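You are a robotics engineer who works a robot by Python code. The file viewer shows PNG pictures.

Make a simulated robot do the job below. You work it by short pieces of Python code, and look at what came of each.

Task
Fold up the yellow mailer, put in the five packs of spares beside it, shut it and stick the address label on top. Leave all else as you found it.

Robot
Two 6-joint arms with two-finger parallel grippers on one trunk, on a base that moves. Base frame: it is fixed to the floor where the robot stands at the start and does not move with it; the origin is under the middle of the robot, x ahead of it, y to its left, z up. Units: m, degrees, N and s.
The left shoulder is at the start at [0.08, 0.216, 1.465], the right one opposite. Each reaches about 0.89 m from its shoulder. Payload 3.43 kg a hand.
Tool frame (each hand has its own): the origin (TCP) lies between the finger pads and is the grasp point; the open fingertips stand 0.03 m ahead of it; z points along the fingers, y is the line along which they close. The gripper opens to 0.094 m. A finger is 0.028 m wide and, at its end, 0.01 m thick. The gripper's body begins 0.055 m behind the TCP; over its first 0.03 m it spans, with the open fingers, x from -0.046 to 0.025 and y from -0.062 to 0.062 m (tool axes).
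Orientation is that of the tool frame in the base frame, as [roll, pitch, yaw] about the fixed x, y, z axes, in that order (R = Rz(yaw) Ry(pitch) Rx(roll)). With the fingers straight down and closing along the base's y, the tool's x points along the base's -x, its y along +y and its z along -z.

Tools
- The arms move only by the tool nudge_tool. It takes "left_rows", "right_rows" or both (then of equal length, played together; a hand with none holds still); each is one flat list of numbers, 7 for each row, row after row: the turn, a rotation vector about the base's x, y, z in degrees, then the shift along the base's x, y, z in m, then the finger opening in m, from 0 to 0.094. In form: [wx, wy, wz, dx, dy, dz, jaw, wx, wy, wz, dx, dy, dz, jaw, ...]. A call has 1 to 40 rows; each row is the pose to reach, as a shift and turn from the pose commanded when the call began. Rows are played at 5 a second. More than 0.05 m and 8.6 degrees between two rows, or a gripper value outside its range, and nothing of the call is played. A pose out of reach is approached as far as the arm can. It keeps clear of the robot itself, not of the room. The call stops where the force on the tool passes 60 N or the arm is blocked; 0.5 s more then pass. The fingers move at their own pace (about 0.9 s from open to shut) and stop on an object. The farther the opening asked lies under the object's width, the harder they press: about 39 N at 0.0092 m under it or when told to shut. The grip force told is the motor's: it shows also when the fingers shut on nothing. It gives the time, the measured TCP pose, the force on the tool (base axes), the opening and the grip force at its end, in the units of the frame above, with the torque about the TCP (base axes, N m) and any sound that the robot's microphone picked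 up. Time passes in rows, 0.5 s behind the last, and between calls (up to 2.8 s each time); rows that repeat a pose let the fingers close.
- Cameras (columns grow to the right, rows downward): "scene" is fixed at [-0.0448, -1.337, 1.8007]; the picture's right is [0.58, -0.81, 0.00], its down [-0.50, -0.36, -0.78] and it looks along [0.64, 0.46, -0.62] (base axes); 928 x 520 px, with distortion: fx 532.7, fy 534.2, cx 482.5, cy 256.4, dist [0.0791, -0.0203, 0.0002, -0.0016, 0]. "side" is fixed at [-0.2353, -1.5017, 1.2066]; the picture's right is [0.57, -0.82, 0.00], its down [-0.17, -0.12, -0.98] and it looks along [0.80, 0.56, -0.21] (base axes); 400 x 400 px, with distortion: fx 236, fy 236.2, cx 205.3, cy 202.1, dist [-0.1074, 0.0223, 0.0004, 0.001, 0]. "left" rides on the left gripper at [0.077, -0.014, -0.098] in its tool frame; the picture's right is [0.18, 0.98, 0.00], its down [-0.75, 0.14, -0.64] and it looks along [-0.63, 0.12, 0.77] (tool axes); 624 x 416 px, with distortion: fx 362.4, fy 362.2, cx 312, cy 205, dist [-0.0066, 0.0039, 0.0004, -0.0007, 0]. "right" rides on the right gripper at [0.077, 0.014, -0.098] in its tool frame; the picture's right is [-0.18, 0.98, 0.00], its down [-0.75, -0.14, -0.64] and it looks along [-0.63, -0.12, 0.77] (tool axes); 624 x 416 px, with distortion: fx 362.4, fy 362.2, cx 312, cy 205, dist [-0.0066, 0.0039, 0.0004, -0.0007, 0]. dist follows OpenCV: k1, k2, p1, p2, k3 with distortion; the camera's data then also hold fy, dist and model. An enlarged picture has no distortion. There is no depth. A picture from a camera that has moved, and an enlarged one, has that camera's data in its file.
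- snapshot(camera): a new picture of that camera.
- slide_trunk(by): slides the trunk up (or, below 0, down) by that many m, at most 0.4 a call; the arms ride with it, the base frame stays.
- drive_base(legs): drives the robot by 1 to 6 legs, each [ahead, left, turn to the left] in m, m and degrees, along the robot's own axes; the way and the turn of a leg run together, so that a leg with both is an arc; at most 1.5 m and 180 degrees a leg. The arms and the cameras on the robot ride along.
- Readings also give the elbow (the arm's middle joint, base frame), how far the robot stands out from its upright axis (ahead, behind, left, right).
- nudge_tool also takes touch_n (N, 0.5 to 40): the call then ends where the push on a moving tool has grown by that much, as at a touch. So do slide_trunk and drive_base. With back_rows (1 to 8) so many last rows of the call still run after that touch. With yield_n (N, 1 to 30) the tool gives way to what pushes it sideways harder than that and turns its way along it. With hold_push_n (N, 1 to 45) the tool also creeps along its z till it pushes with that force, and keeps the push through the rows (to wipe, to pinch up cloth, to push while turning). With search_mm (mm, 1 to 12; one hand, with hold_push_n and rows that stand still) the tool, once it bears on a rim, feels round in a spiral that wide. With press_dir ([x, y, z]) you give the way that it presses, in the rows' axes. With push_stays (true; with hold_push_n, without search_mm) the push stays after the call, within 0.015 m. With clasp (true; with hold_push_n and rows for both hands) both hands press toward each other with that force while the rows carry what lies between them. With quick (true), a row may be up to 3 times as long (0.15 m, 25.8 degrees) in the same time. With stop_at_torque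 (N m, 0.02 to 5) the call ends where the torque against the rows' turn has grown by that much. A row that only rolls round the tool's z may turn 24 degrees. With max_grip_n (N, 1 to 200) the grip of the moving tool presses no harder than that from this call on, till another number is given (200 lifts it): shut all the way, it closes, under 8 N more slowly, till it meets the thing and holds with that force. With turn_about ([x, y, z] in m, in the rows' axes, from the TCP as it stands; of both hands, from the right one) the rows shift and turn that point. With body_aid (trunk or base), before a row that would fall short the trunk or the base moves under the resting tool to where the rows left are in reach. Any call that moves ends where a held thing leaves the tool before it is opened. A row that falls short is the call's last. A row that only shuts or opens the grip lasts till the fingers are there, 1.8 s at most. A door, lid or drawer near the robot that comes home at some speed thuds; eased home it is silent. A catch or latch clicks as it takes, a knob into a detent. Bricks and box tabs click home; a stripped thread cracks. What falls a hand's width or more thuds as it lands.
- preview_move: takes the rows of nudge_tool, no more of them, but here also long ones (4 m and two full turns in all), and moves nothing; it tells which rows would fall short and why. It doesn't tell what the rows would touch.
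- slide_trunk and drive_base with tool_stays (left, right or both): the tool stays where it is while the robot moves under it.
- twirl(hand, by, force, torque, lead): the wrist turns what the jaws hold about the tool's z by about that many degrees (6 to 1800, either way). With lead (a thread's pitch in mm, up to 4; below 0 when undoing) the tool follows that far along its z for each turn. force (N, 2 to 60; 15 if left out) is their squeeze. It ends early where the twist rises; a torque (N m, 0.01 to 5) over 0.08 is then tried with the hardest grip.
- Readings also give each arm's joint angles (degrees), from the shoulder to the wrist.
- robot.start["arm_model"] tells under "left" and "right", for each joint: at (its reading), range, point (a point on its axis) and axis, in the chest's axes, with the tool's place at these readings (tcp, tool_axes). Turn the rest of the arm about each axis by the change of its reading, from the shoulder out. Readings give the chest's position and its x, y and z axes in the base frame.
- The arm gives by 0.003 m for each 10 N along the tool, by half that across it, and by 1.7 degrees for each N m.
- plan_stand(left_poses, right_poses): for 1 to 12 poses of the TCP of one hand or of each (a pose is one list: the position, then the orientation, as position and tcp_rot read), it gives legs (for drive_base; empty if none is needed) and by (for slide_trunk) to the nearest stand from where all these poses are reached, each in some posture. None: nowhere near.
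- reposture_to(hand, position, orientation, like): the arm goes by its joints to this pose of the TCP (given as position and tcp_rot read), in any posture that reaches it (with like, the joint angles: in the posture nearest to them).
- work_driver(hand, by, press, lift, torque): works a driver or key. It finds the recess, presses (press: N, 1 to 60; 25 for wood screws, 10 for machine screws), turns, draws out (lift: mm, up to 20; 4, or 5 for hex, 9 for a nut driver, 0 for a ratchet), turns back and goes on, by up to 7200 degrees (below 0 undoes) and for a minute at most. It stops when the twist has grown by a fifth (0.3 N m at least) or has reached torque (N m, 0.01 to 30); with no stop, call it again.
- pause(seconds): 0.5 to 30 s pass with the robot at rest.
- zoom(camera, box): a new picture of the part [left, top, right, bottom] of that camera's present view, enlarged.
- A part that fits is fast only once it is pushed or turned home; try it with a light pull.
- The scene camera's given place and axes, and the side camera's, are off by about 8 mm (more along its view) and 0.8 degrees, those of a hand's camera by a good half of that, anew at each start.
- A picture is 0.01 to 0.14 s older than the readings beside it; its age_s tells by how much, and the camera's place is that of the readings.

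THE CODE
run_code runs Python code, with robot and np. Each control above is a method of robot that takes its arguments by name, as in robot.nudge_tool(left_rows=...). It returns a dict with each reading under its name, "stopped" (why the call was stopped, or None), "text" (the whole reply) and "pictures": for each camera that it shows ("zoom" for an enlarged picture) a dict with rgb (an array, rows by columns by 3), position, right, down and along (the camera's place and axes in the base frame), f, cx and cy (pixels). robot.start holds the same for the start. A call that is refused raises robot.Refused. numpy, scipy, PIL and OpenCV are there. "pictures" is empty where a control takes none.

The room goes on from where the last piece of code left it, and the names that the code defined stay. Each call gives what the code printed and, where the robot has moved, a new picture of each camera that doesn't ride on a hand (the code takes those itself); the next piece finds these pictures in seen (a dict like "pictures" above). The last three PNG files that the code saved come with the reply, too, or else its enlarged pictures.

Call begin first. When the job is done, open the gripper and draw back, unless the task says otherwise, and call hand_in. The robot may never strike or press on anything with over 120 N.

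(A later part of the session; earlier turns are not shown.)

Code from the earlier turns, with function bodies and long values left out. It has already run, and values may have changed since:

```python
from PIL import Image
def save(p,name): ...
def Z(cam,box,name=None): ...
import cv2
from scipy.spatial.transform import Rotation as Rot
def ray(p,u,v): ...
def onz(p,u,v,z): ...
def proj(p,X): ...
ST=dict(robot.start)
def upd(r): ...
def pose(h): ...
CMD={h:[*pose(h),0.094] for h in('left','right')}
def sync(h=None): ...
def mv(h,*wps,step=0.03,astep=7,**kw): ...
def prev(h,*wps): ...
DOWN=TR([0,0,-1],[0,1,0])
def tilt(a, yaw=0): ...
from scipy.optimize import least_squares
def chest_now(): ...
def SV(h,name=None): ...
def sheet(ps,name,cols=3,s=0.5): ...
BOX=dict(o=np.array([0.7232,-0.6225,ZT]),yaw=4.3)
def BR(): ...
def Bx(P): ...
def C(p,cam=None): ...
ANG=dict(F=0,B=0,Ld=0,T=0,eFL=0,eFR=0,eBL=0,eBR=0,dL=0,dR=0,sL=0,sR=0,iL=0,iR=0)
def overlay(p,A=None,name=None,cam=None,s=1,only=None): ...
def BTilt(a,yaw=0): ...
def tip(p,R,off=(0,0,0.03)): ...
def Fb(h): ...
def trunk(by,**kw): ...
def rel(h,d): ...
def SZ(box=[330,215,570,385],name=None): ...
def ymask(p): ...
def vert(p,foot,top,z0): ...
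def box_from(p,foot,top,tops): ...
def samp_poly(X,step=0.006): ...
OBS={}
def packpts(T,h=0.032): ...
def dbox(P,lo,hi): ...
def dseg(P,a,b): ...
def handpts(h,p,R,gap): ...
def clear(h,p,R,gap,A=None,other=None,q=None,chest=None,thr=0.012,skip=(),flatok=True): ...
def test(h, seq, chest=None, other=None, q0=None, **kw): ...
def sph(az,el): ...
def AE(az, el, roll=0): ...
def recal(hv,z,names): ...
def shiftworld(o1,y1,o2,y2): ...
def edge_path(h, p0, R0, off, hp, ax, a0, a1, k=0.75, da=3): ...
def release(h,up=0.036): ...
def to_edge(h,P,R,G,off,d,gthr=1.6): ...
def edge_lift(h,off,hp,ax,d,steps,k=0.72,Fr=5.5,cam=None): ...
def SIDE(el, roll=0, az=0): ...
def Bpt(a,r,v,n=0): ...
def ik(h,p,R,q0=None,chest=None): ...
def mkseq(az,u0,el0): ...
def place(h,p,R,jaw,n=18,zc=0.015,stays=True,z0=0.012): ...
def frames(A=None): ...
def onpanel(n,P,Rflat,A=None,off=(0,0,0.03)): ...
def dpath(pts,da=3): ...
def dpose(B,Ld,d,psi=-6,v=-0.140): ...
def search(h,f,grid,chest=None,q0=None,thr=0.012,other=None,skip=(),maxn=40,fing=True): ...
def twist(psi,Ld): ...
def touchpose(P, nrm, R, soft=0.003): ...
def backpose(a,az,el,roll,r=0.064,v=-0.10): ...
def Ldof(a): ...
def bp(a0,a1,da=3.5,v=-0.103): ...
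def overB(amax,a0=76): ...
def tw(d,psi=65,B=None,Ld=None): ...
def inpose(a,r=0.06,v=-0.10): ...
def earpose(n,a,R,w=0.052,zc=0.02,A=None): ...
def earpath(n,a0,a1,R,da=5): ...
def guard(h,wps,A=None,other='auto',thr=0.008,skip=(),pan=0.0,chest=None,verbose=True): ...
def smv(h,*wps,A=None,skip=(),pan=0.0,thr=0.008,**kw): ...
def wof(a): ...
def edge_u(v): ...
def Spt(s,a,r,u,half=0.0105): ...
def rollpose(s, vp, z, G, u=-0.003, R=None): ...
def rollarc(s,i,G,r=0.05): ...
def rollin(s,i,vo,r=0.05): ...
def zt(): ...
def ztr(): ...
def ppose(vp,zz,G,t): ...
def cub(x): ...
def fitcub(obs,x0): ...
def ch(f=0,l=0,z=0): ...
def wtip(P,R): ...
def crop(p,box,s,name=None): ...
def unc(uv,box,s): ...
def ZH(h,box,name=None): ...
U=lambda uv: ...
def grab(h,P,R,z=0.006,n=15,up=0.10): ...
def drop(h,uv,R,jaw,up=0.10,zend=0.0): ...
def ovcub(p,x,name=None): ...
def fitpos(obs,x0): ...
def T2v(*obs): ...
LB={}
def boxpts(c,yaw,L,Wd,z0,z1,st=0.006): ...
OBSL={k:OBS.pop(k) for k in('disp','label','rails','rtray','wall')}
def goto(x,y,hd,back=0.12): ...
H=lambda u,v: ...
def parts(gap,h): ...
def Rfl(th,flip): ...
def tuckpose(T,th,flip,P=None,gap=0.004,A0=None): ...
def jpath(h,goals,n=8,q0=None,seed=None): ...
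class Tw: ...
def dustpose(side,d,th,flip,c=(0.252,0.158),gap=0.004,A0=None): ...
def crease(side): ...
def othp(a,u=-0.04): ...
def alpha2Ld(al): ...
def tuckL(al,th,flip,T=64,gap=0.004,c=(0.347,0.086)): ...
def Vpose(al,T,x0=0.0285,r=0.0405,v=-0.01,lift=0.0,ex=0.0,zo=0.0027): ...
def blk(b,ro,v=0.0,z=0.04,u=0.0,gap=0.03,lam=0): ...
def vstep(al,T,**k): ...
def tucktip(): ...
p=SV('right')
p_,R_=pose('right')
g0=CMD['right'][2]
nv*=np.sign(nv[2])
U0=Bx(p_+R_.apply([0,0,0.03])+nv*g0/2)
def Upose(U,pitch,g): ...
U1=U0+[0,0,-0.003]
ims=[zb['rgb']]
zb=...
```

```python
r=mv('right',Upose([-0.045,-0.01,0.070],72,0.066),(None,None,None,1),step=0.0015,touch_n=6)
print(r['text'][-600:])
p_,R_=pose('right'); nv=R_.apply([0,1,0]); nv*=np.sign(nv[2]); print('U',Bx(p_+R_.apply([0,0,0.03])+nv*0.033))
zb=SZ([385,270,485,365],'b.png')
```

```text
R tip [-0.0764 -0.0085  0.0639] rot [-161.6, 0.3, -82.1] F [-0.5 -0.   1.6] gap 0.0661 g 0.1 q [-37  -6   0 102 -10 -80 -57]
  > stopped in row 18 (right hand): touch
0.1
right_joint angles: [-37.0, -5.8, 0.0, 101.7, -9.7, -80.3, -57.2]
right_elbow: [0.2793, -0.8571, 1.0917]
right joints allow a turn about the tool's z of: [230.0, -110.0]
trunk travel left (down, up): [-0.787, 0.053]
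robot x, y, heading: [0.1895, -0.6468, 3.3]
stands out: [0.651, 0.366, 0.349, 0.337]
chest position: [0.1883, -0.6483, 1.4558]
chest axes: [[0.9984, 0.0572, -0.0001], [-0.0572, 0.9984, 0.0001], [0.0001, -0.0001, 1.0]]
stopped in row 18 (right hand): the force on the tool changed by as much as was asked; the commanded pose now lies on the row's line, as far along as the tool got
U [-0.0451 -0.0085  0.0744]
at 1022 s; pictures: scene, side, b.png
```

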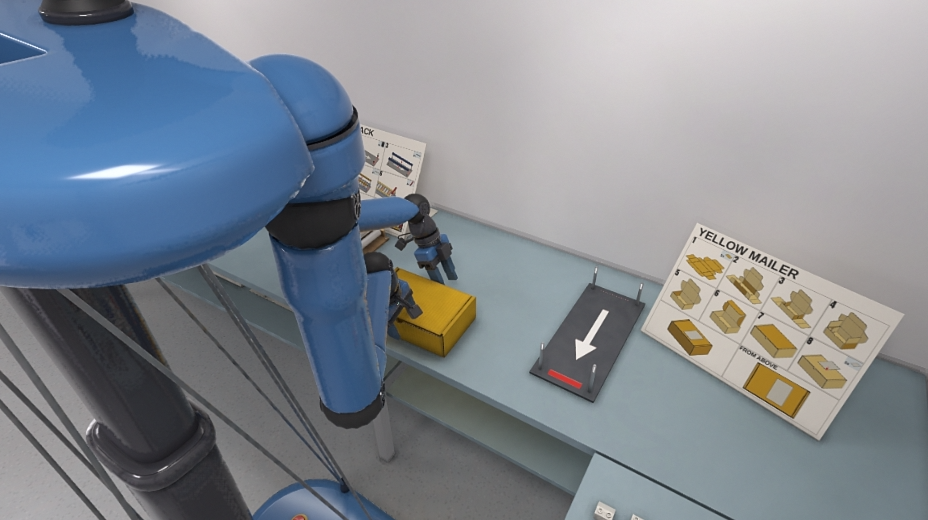

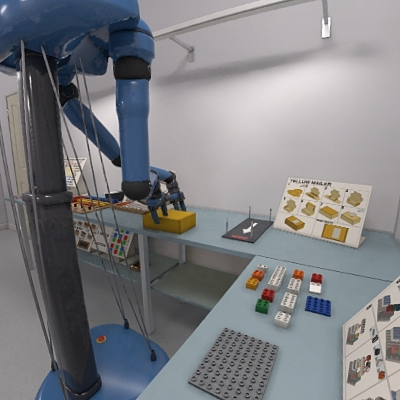

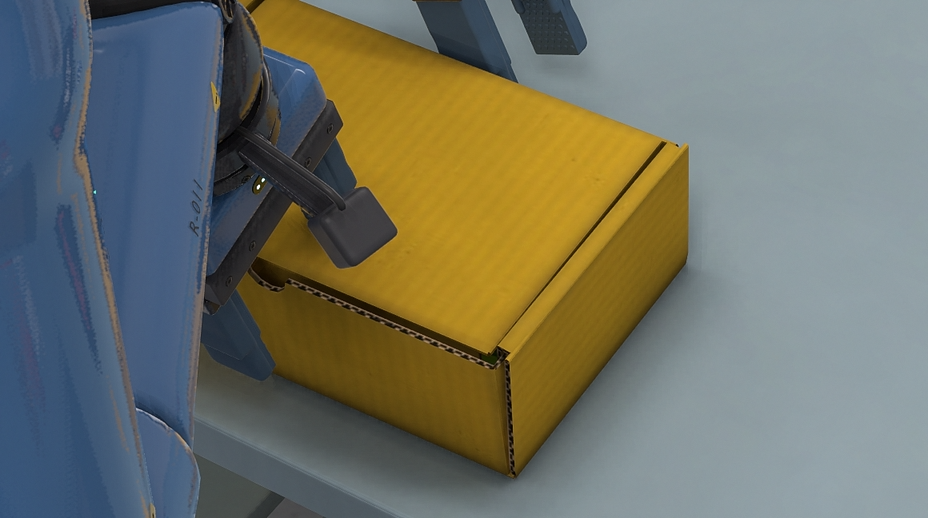

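```python
sync('right')
mv('right',(rel('right',[0,0,0.012]),None,None,4),(rel('right',[0,0,0.06]),None,None),(None,None,None,1),quiet=True)
ANG.update(Ld=alpha2Ld(2),T=88)
sync('left')
smv('left',(rel('left',[0.012,0,0]),None,None),(rel('left',[0.012,0.02,0.09]),None,None),(rel('left',[-0.04,0.24,0.12]),None,None),(None,None,None,1),pan=-1)
smv('right',(tip([-0.05,-0.1,0.17],BTilt(20,50)),BTilt(20,50),0.06),(tip([0.03,-0.3,0.24],BTilt(40)),BTilt(40),0.06),(None,None,None,1))
r=upd(robot.pause(seconds=3))
zb=SZ([350,250,490,370],'b.png')
zs_=Z('side',[135,195,205,245],'a.png')
```

```text
L tip [0.0788 0.2253 0.1581] rot [179.9, 22.0, 98.0] F [-0.3 -0.1  0.2] gap 0.045 g 0.0 q [  13   19    0   87   23 -108  -91]
R tip [ 0.0325 -0.2978  0.2388] rot [179.9, 40.2, -172.0] F [ 0.1 -0.4  1. ] gap 0.0599 g 0.0 q [ 17  -1   0 121  14 -82 -19]
at 1033 s; pictures: scene, side, b.png, a.png
```

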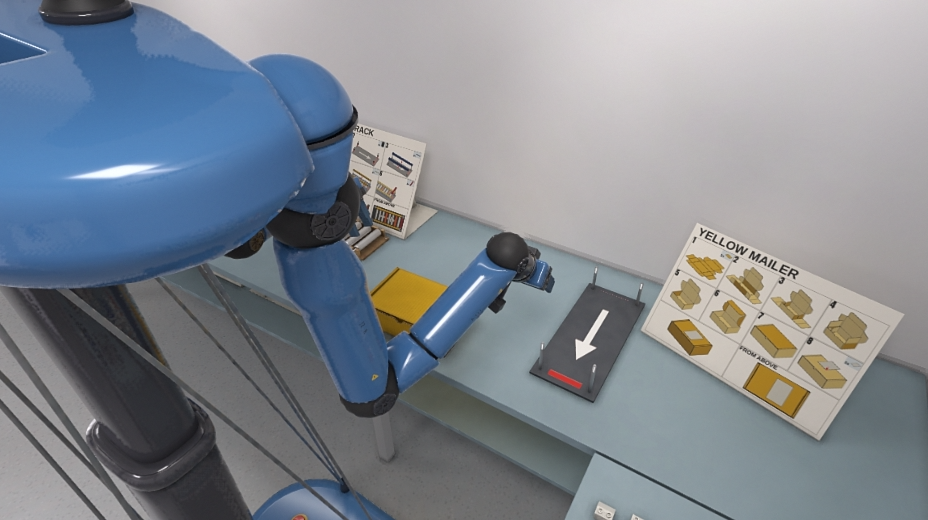

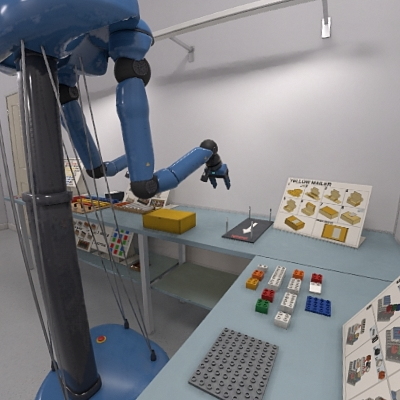

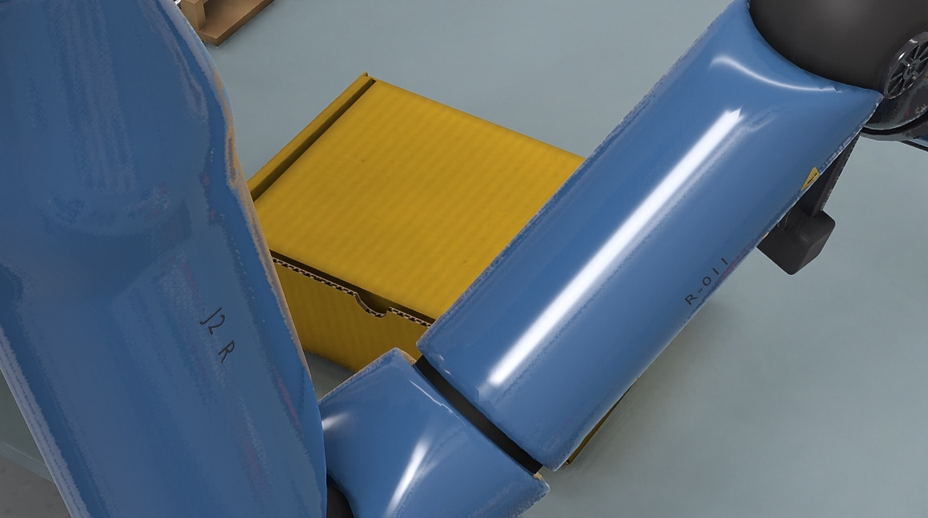

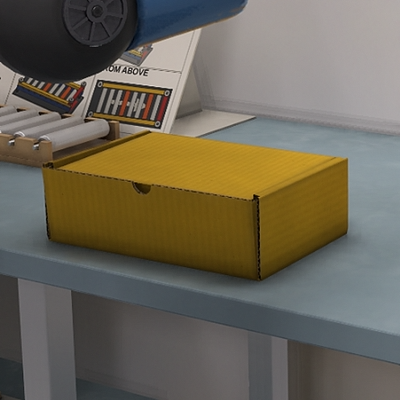

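```python
ANG.update(Ld=alpha2Ld(-1.5),T=88,dL=89,dR=89,F=87.5)
wp=jpath('left',[(tip([0.0,0.26,0.25],BTilt(40)),BTilt(40),0.094)],seed=[10,0,0,125,5,-85,-10])
smv('left',*wp,(None,None,None,1))
ODO1=list(ST['robot x, y, heading']); BOX1=dict(o=BOX['o'].copy(),yaw=BOX['yaw'])
f,l=goto(0.02,0.06,4); print(f,l)
r=upd(robot.drive_base(legs=[[-0.14,0,0],[0,l,0]])); sync(); print(r['stopped'],r['robot x, y, heading'])
f,l=goto(0.10,0.06,4)
r=upd(robot.drive_base(legs=[[f,l,0]])); sync(); print(r['stopped'],r['robot x, y, heading'],r['chest position'])
zbx=SZ([350,250,490,370]); overlay(zbx,name='b.png',only=['Ld','F','sR','sL'])
R=tilt(12,5)
mv('left',(wtip([0.755,0.24,0.975],R),R,0.094),(None,None,None,2))
h1=SV('left'); h1z=ZH('left',[190,65,430,225],'a.png')
```

```text
L tip [-0.0018  0.2617  0.2482] rot [-179.8, 39.8, -172.0] F [ 0.4 -0.4  0.4] gap 0.0942 g 0.1 q [  8 -15   0 136   2 -81  -3]
-0.12853268366105566 0.7153850985524419
None [0.0284, 0.0667, 2.2]
None [0.0928, 0.063, 2.1] [0.0895, 0.0635, 1.4549]
L tip [0.203  0.8403 0.1743] rot [-180.0, 12.0, -174.9] F [-0.8  0.7 -0.4] gap 0.0942 g 0.0 q [ -7  33   0  70  -2 -91  10]
at 1047 s; pictures: scene, side, b.png, a.png
```

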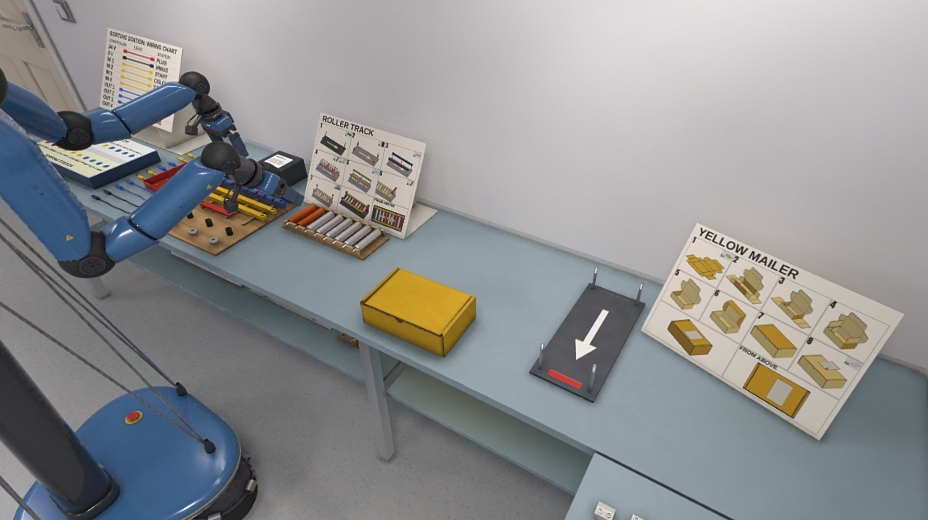

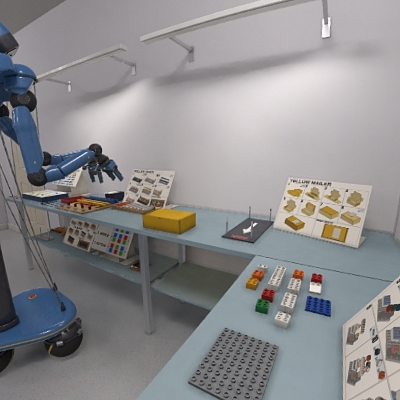

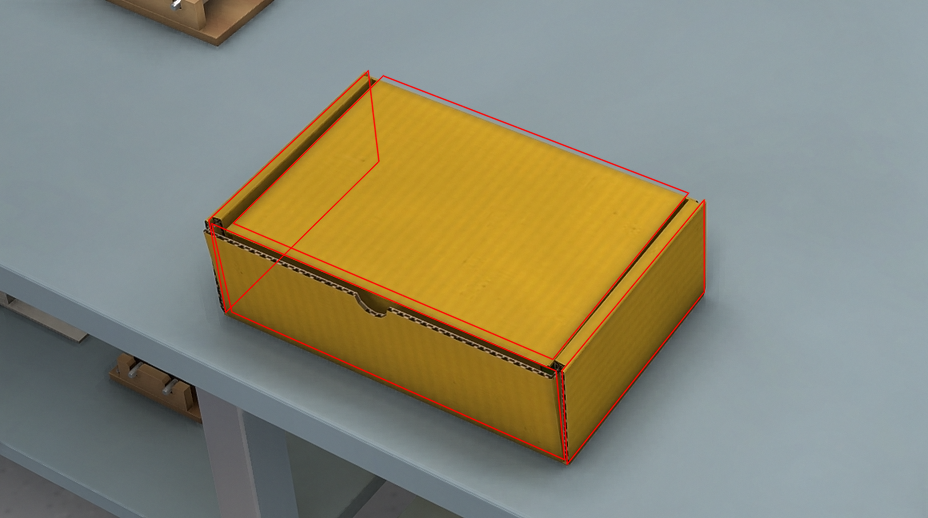

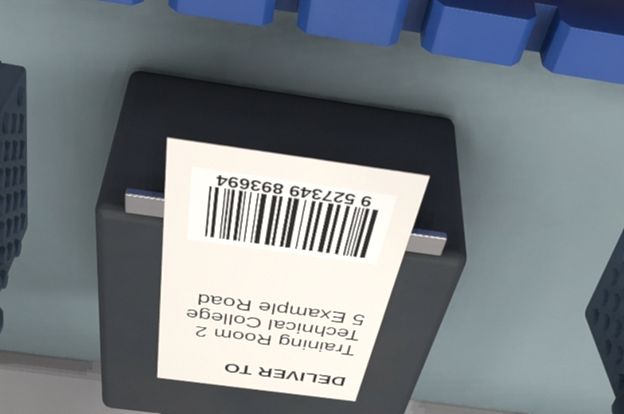

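```python
zL=0.8755
cs={k:onz(C(h1z),*uv,zL) for k,uv in dict(nr=(167,138),nl=(430,176),fl=(356,402),fr=(157,378)).items()}
for k in cs: print(k,cs[k].round(4),(cs[k]-LB[k]).round(4))
Ln=(cs['nr']+cs['nl'])/2; Lf=(cs['fr']+cs['fl'])/2; La=(Lf-Ln); print('len',np.linalg.norm(La),'w',np.linalg.norm(cs['nl']-cs['nr'])); La/=np.linalg.norm(La)
Ly=np.degrees(np.arctan2(La[1],La[0])); Ll=np.array([-La[1],La[0],0]); print(Ln,Ly)
print('bar',[(onz(C(h1z),*uv,0.874)-Ln)@La for uv in((126,193),(446,238),(125,211))])
on=(LB['nr']+LB['nl'])/2; oa=(LB['fr']+LB['fl'])/2-on; oy=np.degrees(np.arctan2(oa[1],oa[0]))
for k,v in OBSL.items():
    P=Rot.from_euler('z',Ly-oy,degrees=True).apply(v-on)+Ln; P[:,2]=v[:,2]; OBS[k]=P
OBS['bar']=boxpts((Ln+La*0.03)[:2],Ly,0.01,0.102,0.870,0.8745,0.004)
OBS['disp']=boxpts((Ln+La*(0.032+0.057))[:2],Ly,0.114,0.122,0.8,0.874)
def Lpose(s,hh,beta,gap,ro=90,w=0):
    R=Rot.from_euler('z',Ly,degrees=True)*Rot.from_euler('y',-(90-beta),degrees=True)*DOWN*Rot.from_euler('z',ro,degrees=True)
    return wtip(Ln+La*s+Ll*w+[0,0,hh],R),R,gap
for ro in(90,-90):
    print(ro,Lpose(0,0,25,0,ro)[1].apply([1,0,0]).round(2))
    test('left',[Lpose(-0.02,0.012,25,0.02,ro),Lpose(0.016,-0.002,25,0.02,ro),Lpose(0.018,-0.002,20,0.006,ro),Lpose(0.018,0.03,10,0.006,ro)],thr=0.03)
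```

```text
nr [0.8367 0.2127 0.8755] [-0.0063  0.0133  0.0002]
nl [0.8274 0.2886 0.8755] [-0.0075  0.0129 -0.0002]
fl [0.9418 0.3027 0.8755] [-0.0066  0.0143 -0.0009]
fr [0.9509 0.2264 0.8755] [-0.0068  0.0139 -0.0001]
len 0.11512037915553111 w 0.07648349751642926
[0.8321 0.2507 0.8755] 6.923899923306597
bar [np.float64(0.024531866148295237), np.float64(0.024733425950250618), np.float64(0.03206545594508862)]
90 [-0.12  0.99 -0.  ]
[0.257 0.842 0.087] q [-10  19  52 -64 -15 -21]  ['rails/body 24']
[0.293 0.841 0.073] q [  -9   32   28 -113  -13   29]  ['disp/fing 15', 'label/fing 4', 'rails/body 11', 'bar/fing 9']
[0.295 0.841 0.073] q [  -9   37   12 -146  -23   63] FAIL 0.003 ['disp/fing 13', 'label/fing -2', 'rails/body 2', 'bar/fing 6']
[0.295 0.841 0.105] q [  -9   36   12 -155  -33   71] FAIL 0.002 ['rails/body 17']
-90 [ 0.12 -0.99 -0.  ]
[0.257 0.842 0.087] q [-10  19  52 -64 -15 159]  ['rails/body 24']
[0.293 0.841 0.073] q [ -8  28  37 -76 -11 172] FAIL 0.011 ['disp/fing 15', 'label/fing 4', 'rails/body 11', 'bar/fing 9']
[0.295 0.841 0.073] q [ -8  26  40 -77 -11 172] FAIL 0.025 ['disp/fing 13', 'label/fing -2', 'rails/body 2', 'bar/fing 6']
[0.295 0.841 0.105] q [ -8  21  50 -79 -10 172] FAIL 0.041 ['rails/body 17']
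at 1047 s; pictures: none, as the robot has not moved
```

```python
c0,A0=chest_now(); print(pose('right')[0])
for z in(-0.12,-0.18):
    print(z); test('left',[Lpose(-0.03,0.04,30,0.02),Lpose(-0.02,0.012,25,0.02),Lpose(0.016,-0.002,25,0.02),Lpose(0.018,0.03,10,0.006),Lpose(-0.05,0.08,10,0.006)],thr=0.04,chest=ch(0,0,z),q0=[-9,20,0,80,0,-40,-90])
```

```text
[ 0.6265 -0.215   1.0618]
-0.12
[0.247 0.842 0.115] q [-10  14  90 -18 -46 -70]  []
[0.257 0.842 0.087] q [-10  13  82 -24 -34 -63]  ['rails/body 24']
[0.293 0.841 0.073] q [ -9  20  71 -26 -28 -61]  ['disp/fing 15', 'label/fing 4', 'rails/fing 15', 'rails/body 11', 'bar/fing 9']
[0.295 0.841 0.105] q [ -9  17  69 -64 -15 -24]  ['label/fing 16', 'rails/body 17']
[0.227 0.842 0.155] q [-11   6  94 -40 -25 -50]  []
-0.18
[0.247 0.842 0.115] q [-10  16  98 -15 -56 -74]  []
[0.257 0.842 0.087] q [-10  14  92 -19 -43 -69]  ['rails/body 24']
[0.293 0.841 0.073] q [ -9  20  82 -20 -38 -68]  ['disp/fing 15', 'label/fing 4', 'rails/fing 15', 'rails/body 11', 'bar/fing 9']
[0.295 0.841 0.105] q [ -9  17  81 -38 -23 -51]  ['label/fing 16', 'rails/body 17']
[0.227 0.842 0.155] q [-11   7 103 -30 -34 -62]  []
at 1047 s; pictures: none, as the robot has not moved
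```

```python
smv('right',(wtip([0.68,-0.22,1.12],tilt(50,3)),tilt(50,3),0.06),(wtip([0.70,-0.22,1.24],tilt(58,3)),tilt(58,3),0.06),(None,None,None,1),quiet=True)
smv('left',(wtip([0.78,0.245,1.15],tilt(40,5)),tilt(40,5),0.03),(None,None,None,1),quiet=True)
trunk(-0.18)
pa,Ra,_=Lpose(-0.03,0.07,35,0.024)
wp=jpath('left',[(pa,Ra,0.024)],seed=[-10,16,0,98,-15,-56,-74])+[Lpose(-0.014,0.012,25,0.024)]
smv('left',*wp,(None,None,None,2),thr=0.015)
def Lrel(h='left',off=(0,0,0.03)):
    p,R=pose(h); d=p+R.apply(np.array(off,float))-Ln; return np.array([d@La,d@Ll,d[2]]).round(4)
print(Lrel())
def ovlab(p,name=None,s=2):
    im=cv2.resize(p['rgb'],None,fx=s,fy=s,interpolation=cv2.INTER_CUBIC); uv=(proj(C(p),[cs[k] for k in('nr','nl','fl','fr')])+0.5)*s-0.5
    cv2.polylines(im,[(uv*8).round().astype(np.int32)],True,(255,0,0),1,cv2.LINE_AA,3)
    if name: Image.fromarray(im).save(name)
    return im
p=SV('left'); ovlab(p,'a.png');
```

```text
chest [0.0945, 0.0623, 1.2765]
L tip [0.2629 0.8421 0.0879] rot [115.1, 0.1, 96.9] F [-0.1 -0.3  1.2] gap 0.024 g 0.0 q [ -9  15   0  91 -19 -43 -70]
[-0.014   0.0007  0.0124]
at 1058 s; pictures: scene, side, a.png
```

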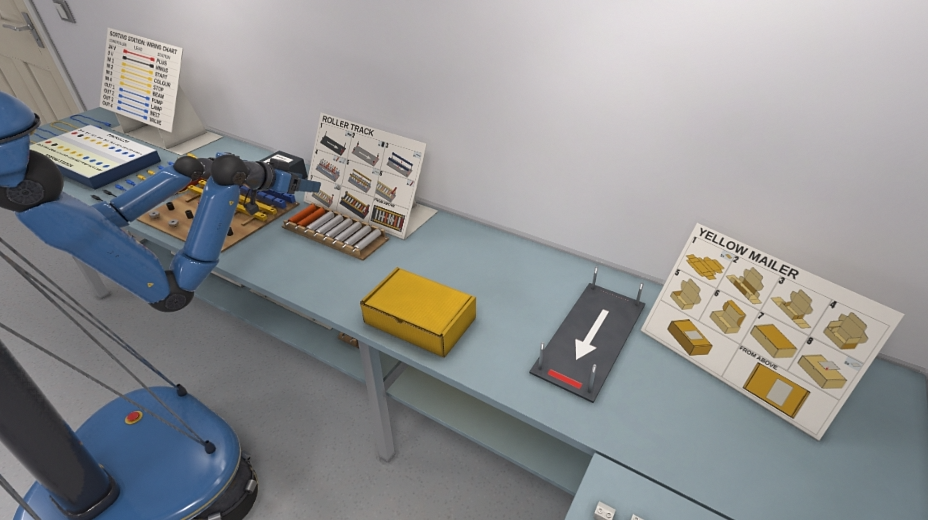

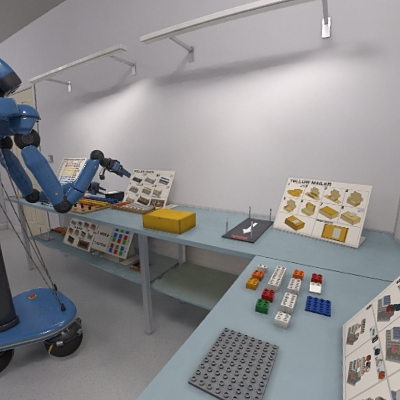

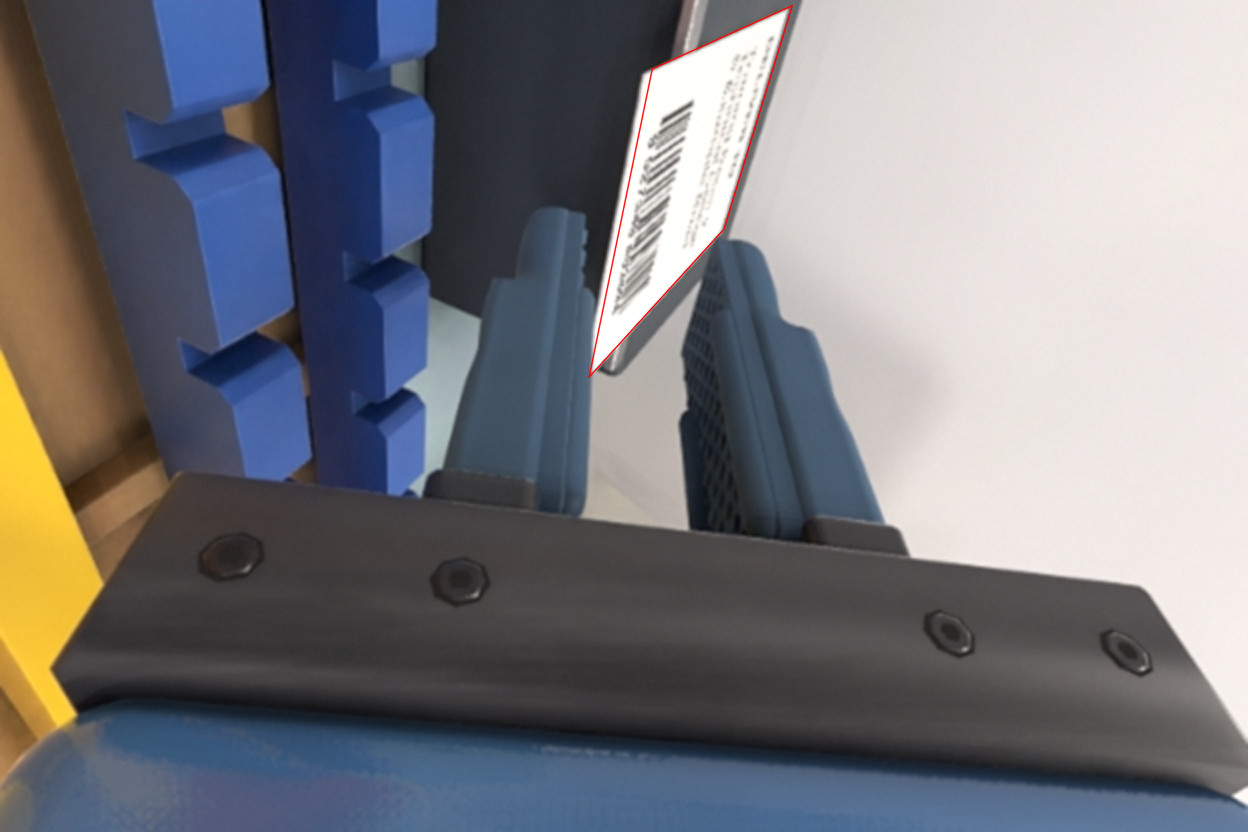

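```python
r=mv('left',Lpose(0.0,0.004,25,0.024),Lpose(0.016,-0.002,25,0.024),(None,None,None,1),step=0.005,touch_n=2.5); print(Lrel())
assert not r['stopped']
p=SV('left'); im1=ovlab(p)[0:500,380:900]
r=mv('left',Lpose(0.016,0.013,25,0.024),(None,None,None,2),step=0.003,touch_n=2.5); print(Lrel())
p=SV('left'); im2=ovlab(p)[0:500,380:900]
sheet([im1,im2],'a.png',2,1)
zl2=SZ([235,135,325,200],'b.png')
```

```text
L tip [0.2929 0.8416 0.0725] rot [115.1, 0.1, 96.9] F [-0.1 -0.2  0.3] gap 0.024 g 0.2 q [ -8  19   0  82 -19 -38 -69]
[ 0.016   0.0007 -0.003 ]
L tip [0.2925 0.8425 0.0801] rot [115.2, 0.1, 96.9] F [-0.6  0.2 -0.4] gap 0.024 g 0.0 q [ -8  19   0  84 -19 -40 -70]
  > stopped in row 5 (left hand): touch
[0.0156 0.0015 0.0046]
at 1062 s; pictures: scene, side, a.png, b.png
```

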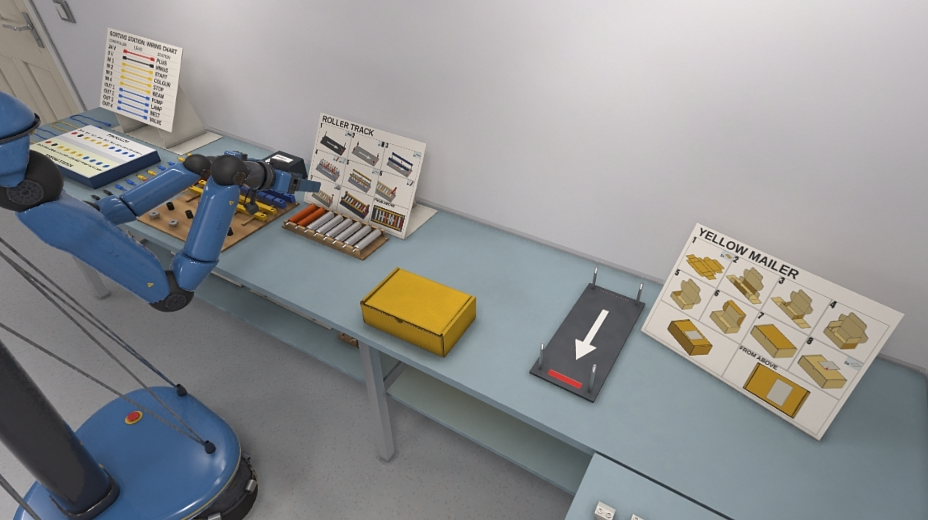

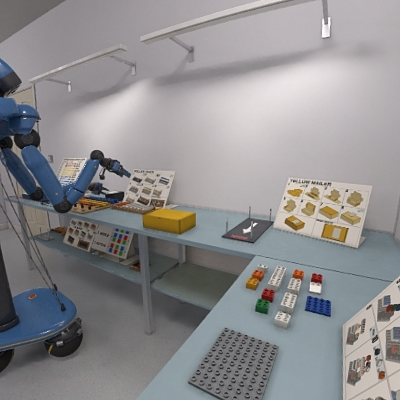

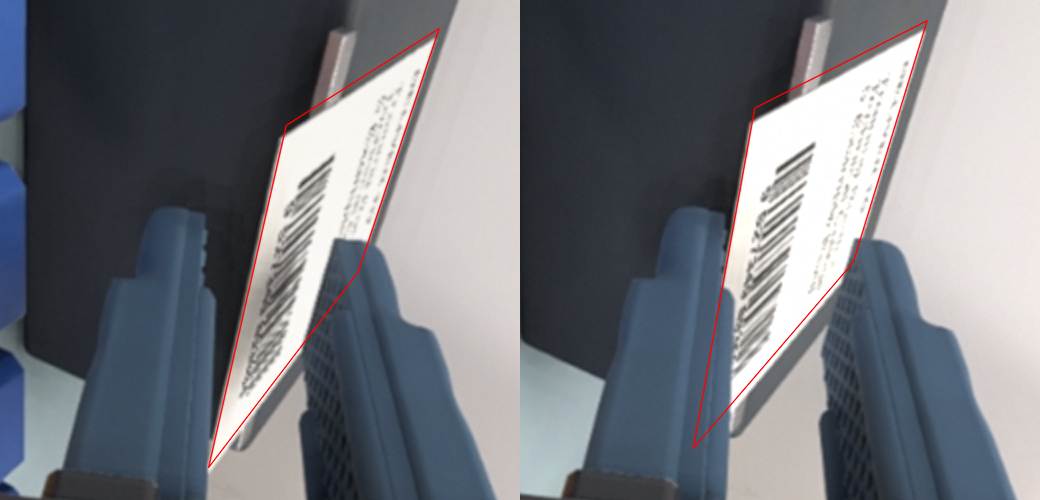

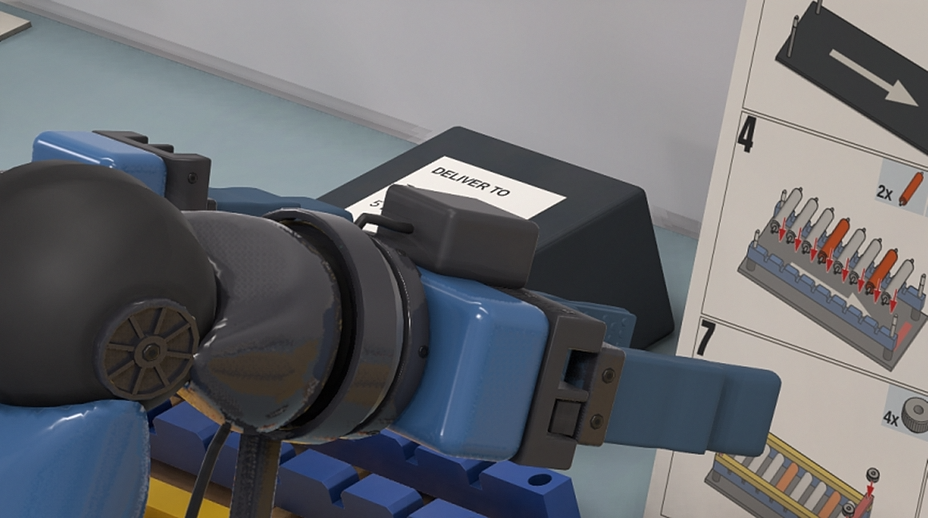

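```python
mv('left',Lpose(0.016,0.0,25,0.024),(None,None,None,1),step=0.003,quiet=True)
mv('right',(None,None,0.0,1),(None,None,0.0,6),max_grip_n=200)
z1=ZH('right',[240,80,400,270]); 
mv('right',(None,None,0.06,1),(None,None,0.06,3),quiet=True)
z2=ZH('left',[230,20,410,240])
sheet([z1,z2],'a.png',2,1)
```

```text
R tip [0.0857 0.3923 0.2562] rot [179.8, 57.7, -177.3] F [ 0.1 -0.6 -0.2] gap 0.0001 g 31.1 q [ 16  15   0 132  14 -91  -9]
at 1067 s; pictures: scene, side, a.png
```

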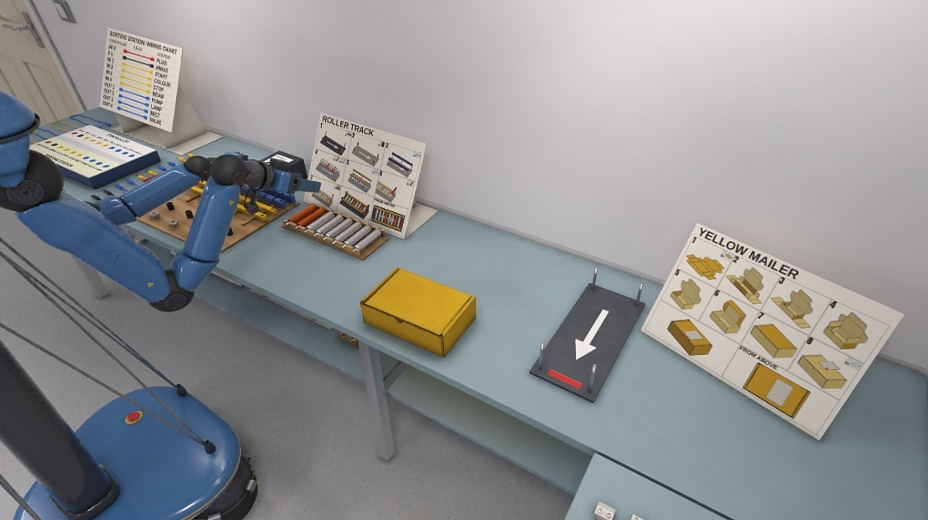

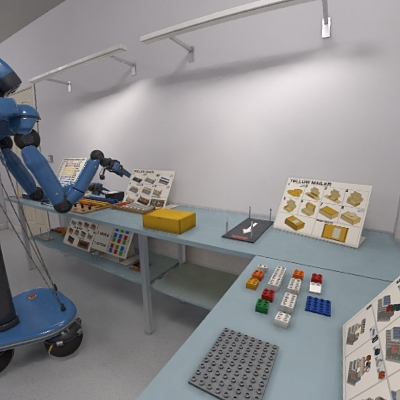

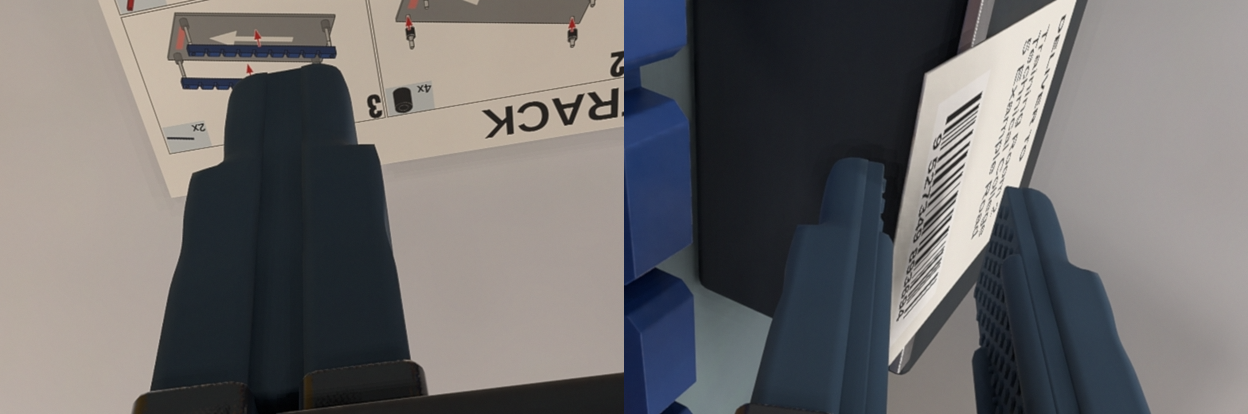

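```python
p=SV('left'); q=C(p); p_,R_=p['tool']
def res(x):
    return np.r_[proj(q,p_+R_.apply([x[0],-x[2],x[1]]))[0]-(90,237),proj(q,p_+R_.apply([x[0],x[2],x[1]]))[0]-(571,293)]
s=least_squares(res,[0.02,-0.055,0.05]); print(s.x,s.fun)
for uv in((27,335),(38,355),(0,385)):
    o,d=ray(q,*uv); o=R_.inv().apply(o-p_); d=R_.inv().apply(d); print(uv,[(o+d*(xx-o[0])/d[0]).round(4).tolist() for xx in(s.x[0],0.025)])
# move right arm out of the scene camera's line of sight
smv('right',(wtip([0.62,-0.36,1.05],tilt(50,-10)),tilt(50,-10),0.06),(None,None,None,1),quiet=True)
zl2=SZ([205,135,305,215]); im=zl2['rgb'].copy(); Image.fromarray(im).save('b.png')
```

```text
[ 0.0229 -0.0566  0.0473] [ 0.1863 -1.5083 -0.2233  1.8058]
(27, 335) [[0.0229, -0.0471, -0.0755], [0.025, -0.0459, -0.0766]]
(38, 355) [[0.0229, -0.0444, -0.0781], [0.025, -0.0433, -0.0791]]
(0, 385) [[0.0229, -0.0465, -0.0821], [0.025, -0.0454, -0.0829]]
at 1069 s; pictures: scene, side, b.png
```

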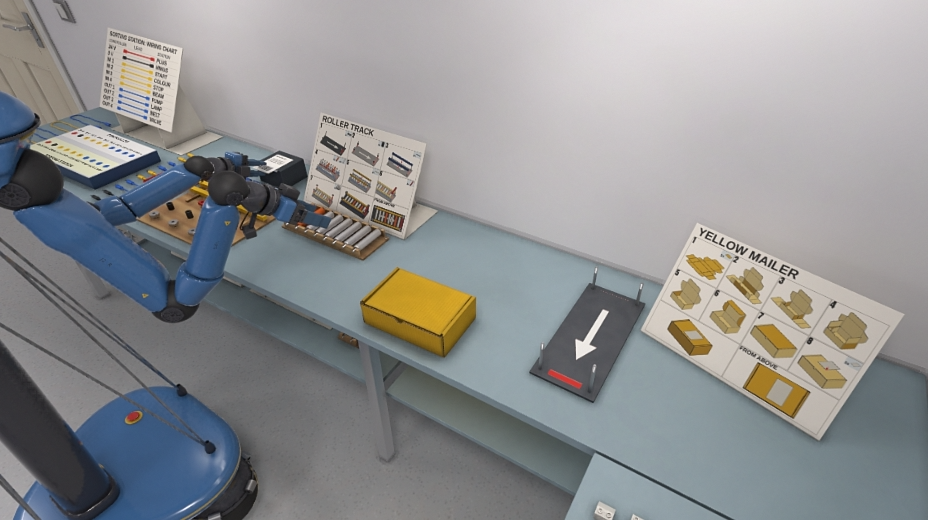

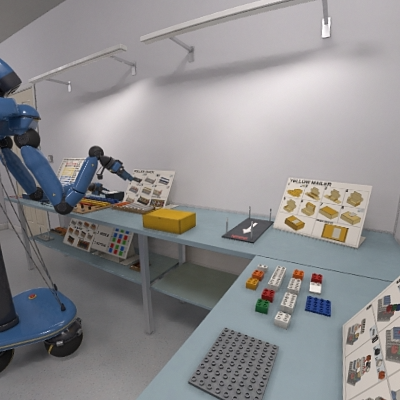

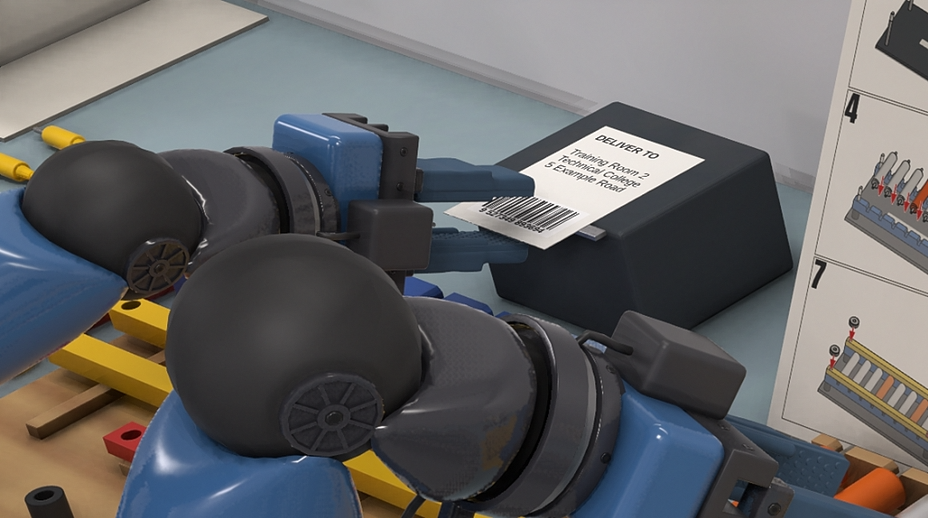

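```python
print(ST['right_elbow'],ST['left_elbow'])
mv('left',Lpose(0.016,-0.0005,22,0.016),(None,None,None,3),quiet=True)
r=mv('left',Lpose(0.0205,-0.0005,15,0.016),(None,None,None,2),step=0.002,astep=1,touch_n=2.5); print(Lrel())
p=SV('left'); ovlab(p,'a.png'); zl2=SZ([205,135,305,215],'b.png')
```

```text
[0.2934, -0.2295, 0.9371] [0.3191, 0.2628, 0.946]
L tip [0.2956 0.8406 0.0769] rot [104.8, -0.1, 96.8] F [-1.  -0.1 -0.2] gap 0.0161 g 0.1 q [ -9  17   0  79 -33 -25 -56]
[ 0.0187 -0.0003  0.0014]
at 1072 s; pictures: scene, side, a.png, b.png
```

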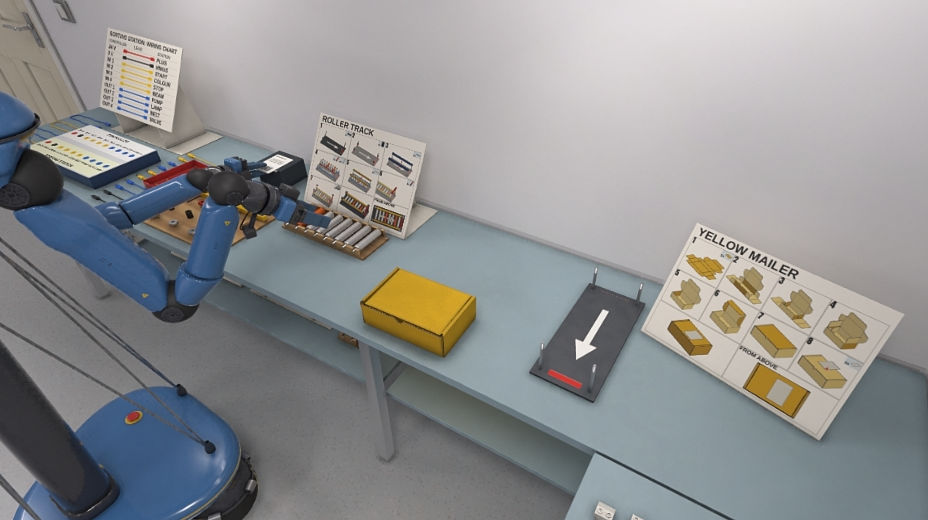

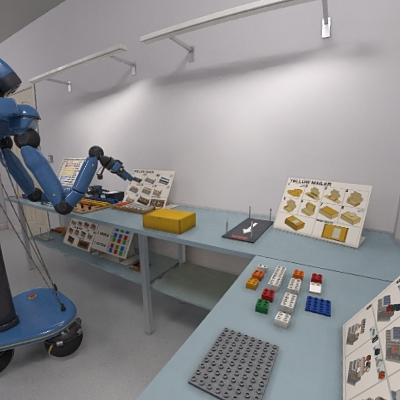

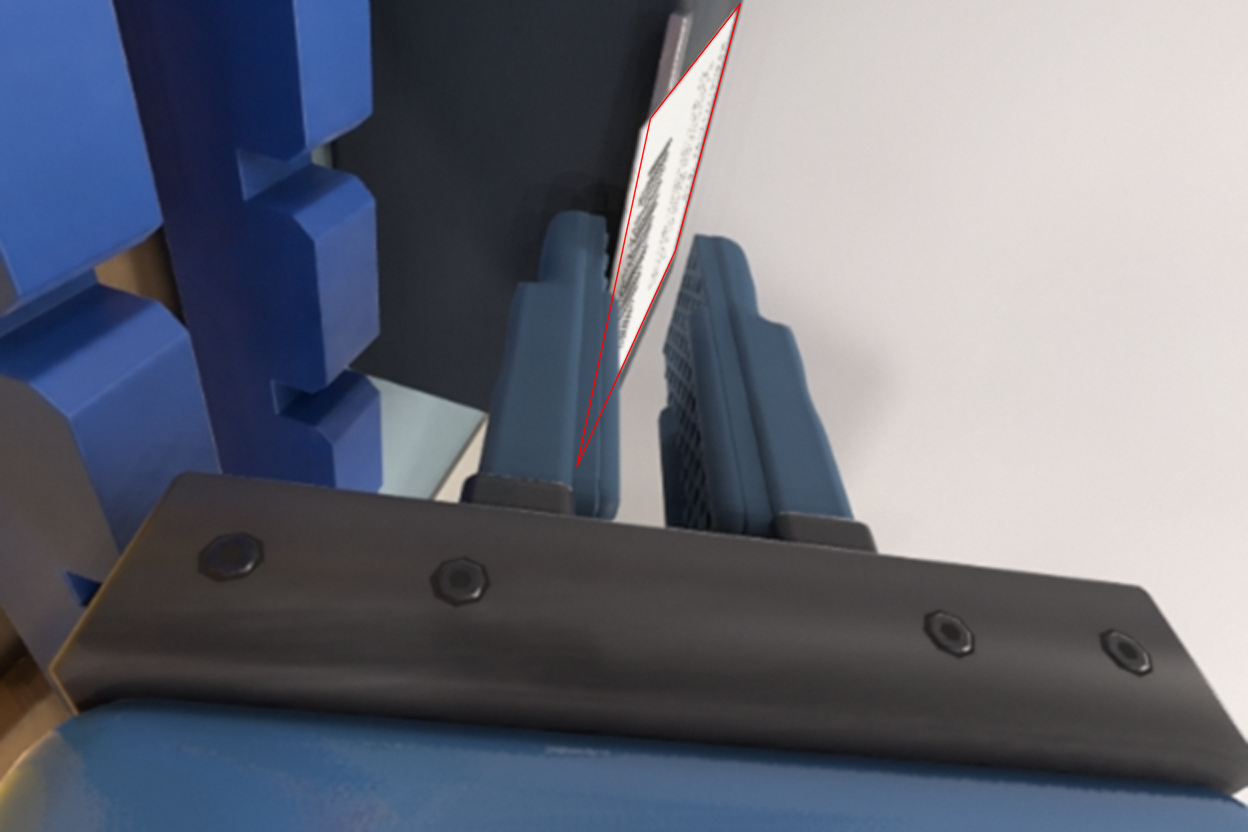

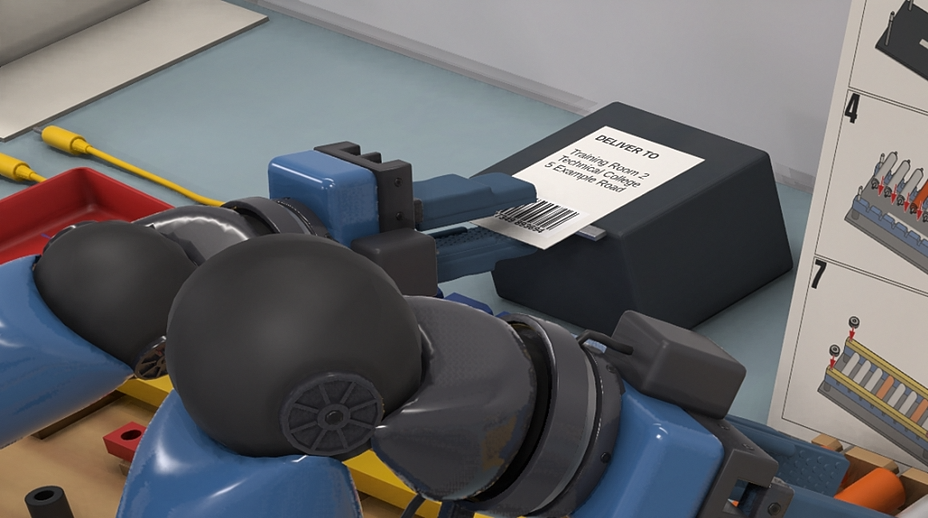

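```python
r=mv('left',Lpose(0.022,-0.003,15,0.016),(None,None,None,2),step=0.001,touch_n=2.5); print(Lrel())
sync('left'); t=Lrel()
r=mv('left',(None,None,0.0,1),(None,None,0.0,1),(*Lpose(t[0],t[2]+0.012,14,0.0),3),(*Lpose(t[0],t[2]+0.026,11,0.0),3),(None,None,None,1),max_grip_n=25); print(Lrel())
p=SV('left'); ovlab(p,'a.png',1.5); zl2=SZ([205,135,305,215],'b.png')
```

```text
L tip [0.2982 0.8389 0.0741] rot [104.8, -0.1, 96.8] F [-0.3 -0.6  0.6] gap 0.0161 g 0.1 q [ -9  18   0  78 -34 -24 -55]
[ 0.0214 -0.002  -0.0014]
L tip [0.2976 0.8413 0.1013] rot [100.9, 0.1, 97.0] F [0.5 0.3 0.7] gap 0.0 g 36.4 q [ -9  17   0  80 -37 -23 -52]
[0.0207 0.0004 0.0258]
at 1076 s; pictures: scene, side, a.png, b.png
```

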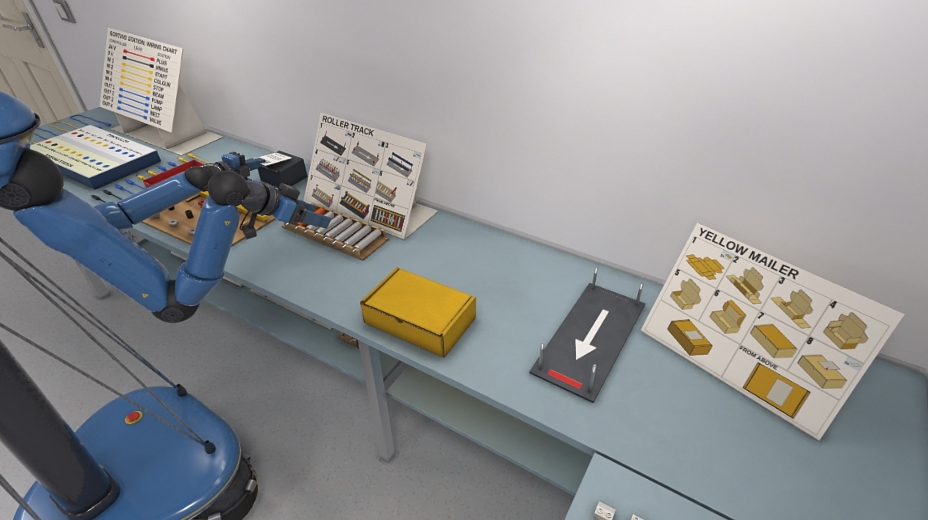

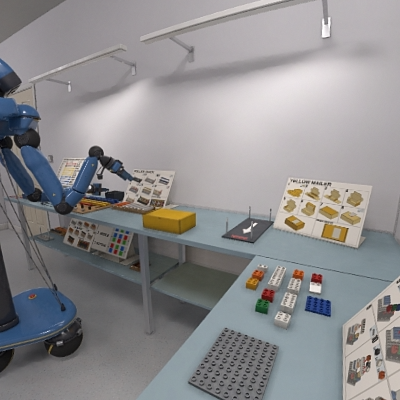

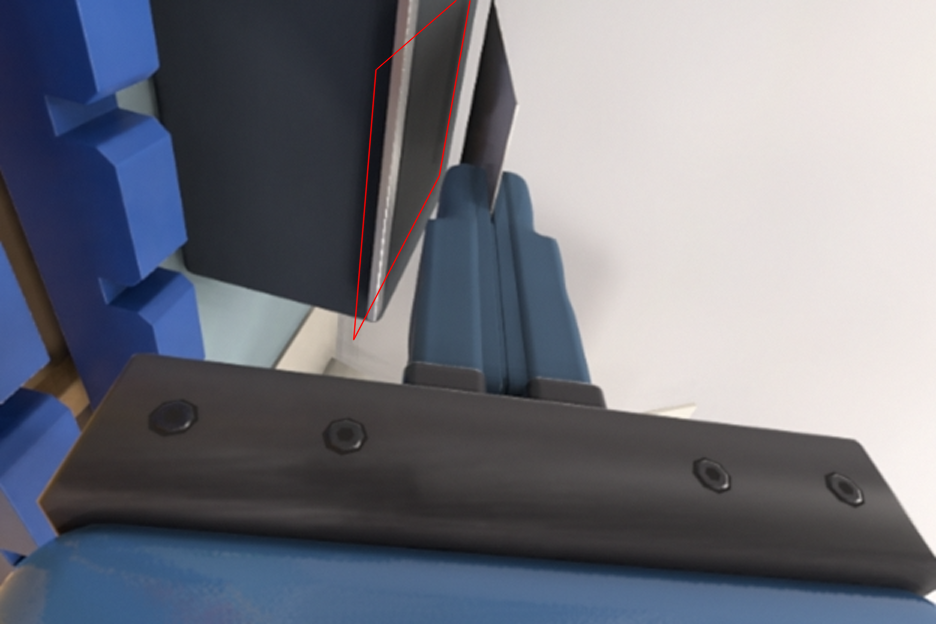

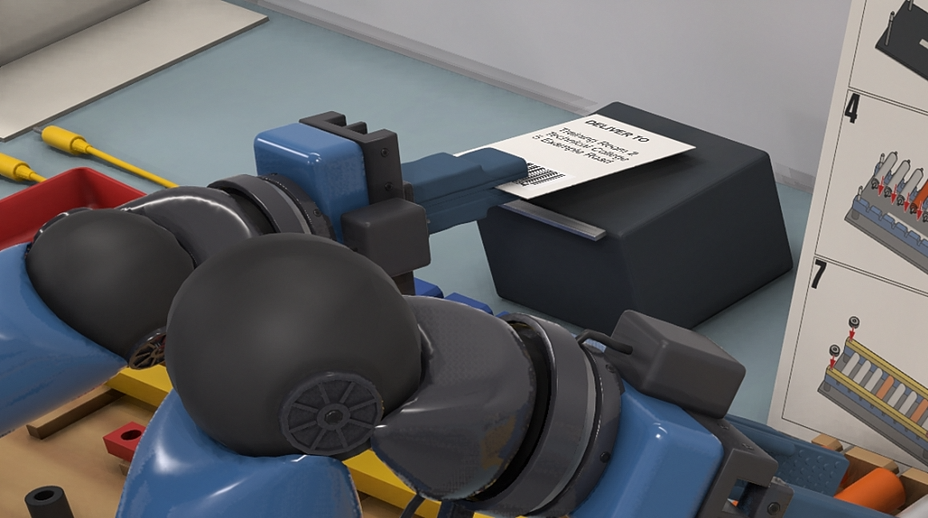

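```python
r=mv('left',Lpose(0.015,0.06,11,0.0),Lpose(-0.03,0.10,11,0.0),(None,None,None,2),step=0.015); print(Lrel())
pl=SV('left'); zl3=SZ([215,125,305,195],'b.png'); save(pl,'a.png')
```

```text
L tip [0.2481 0.8445 0.1741] rot [100.9, 0.1, 96.9] F [ 0.3  0.6 -0.7] gap 0.0 g 36.1 q [-10  11   0 103 -25 -38 -66]
[-0.0289  0.0028  0.0986]
at 1078 s; pictures: scene, side, b.png, a.png
```

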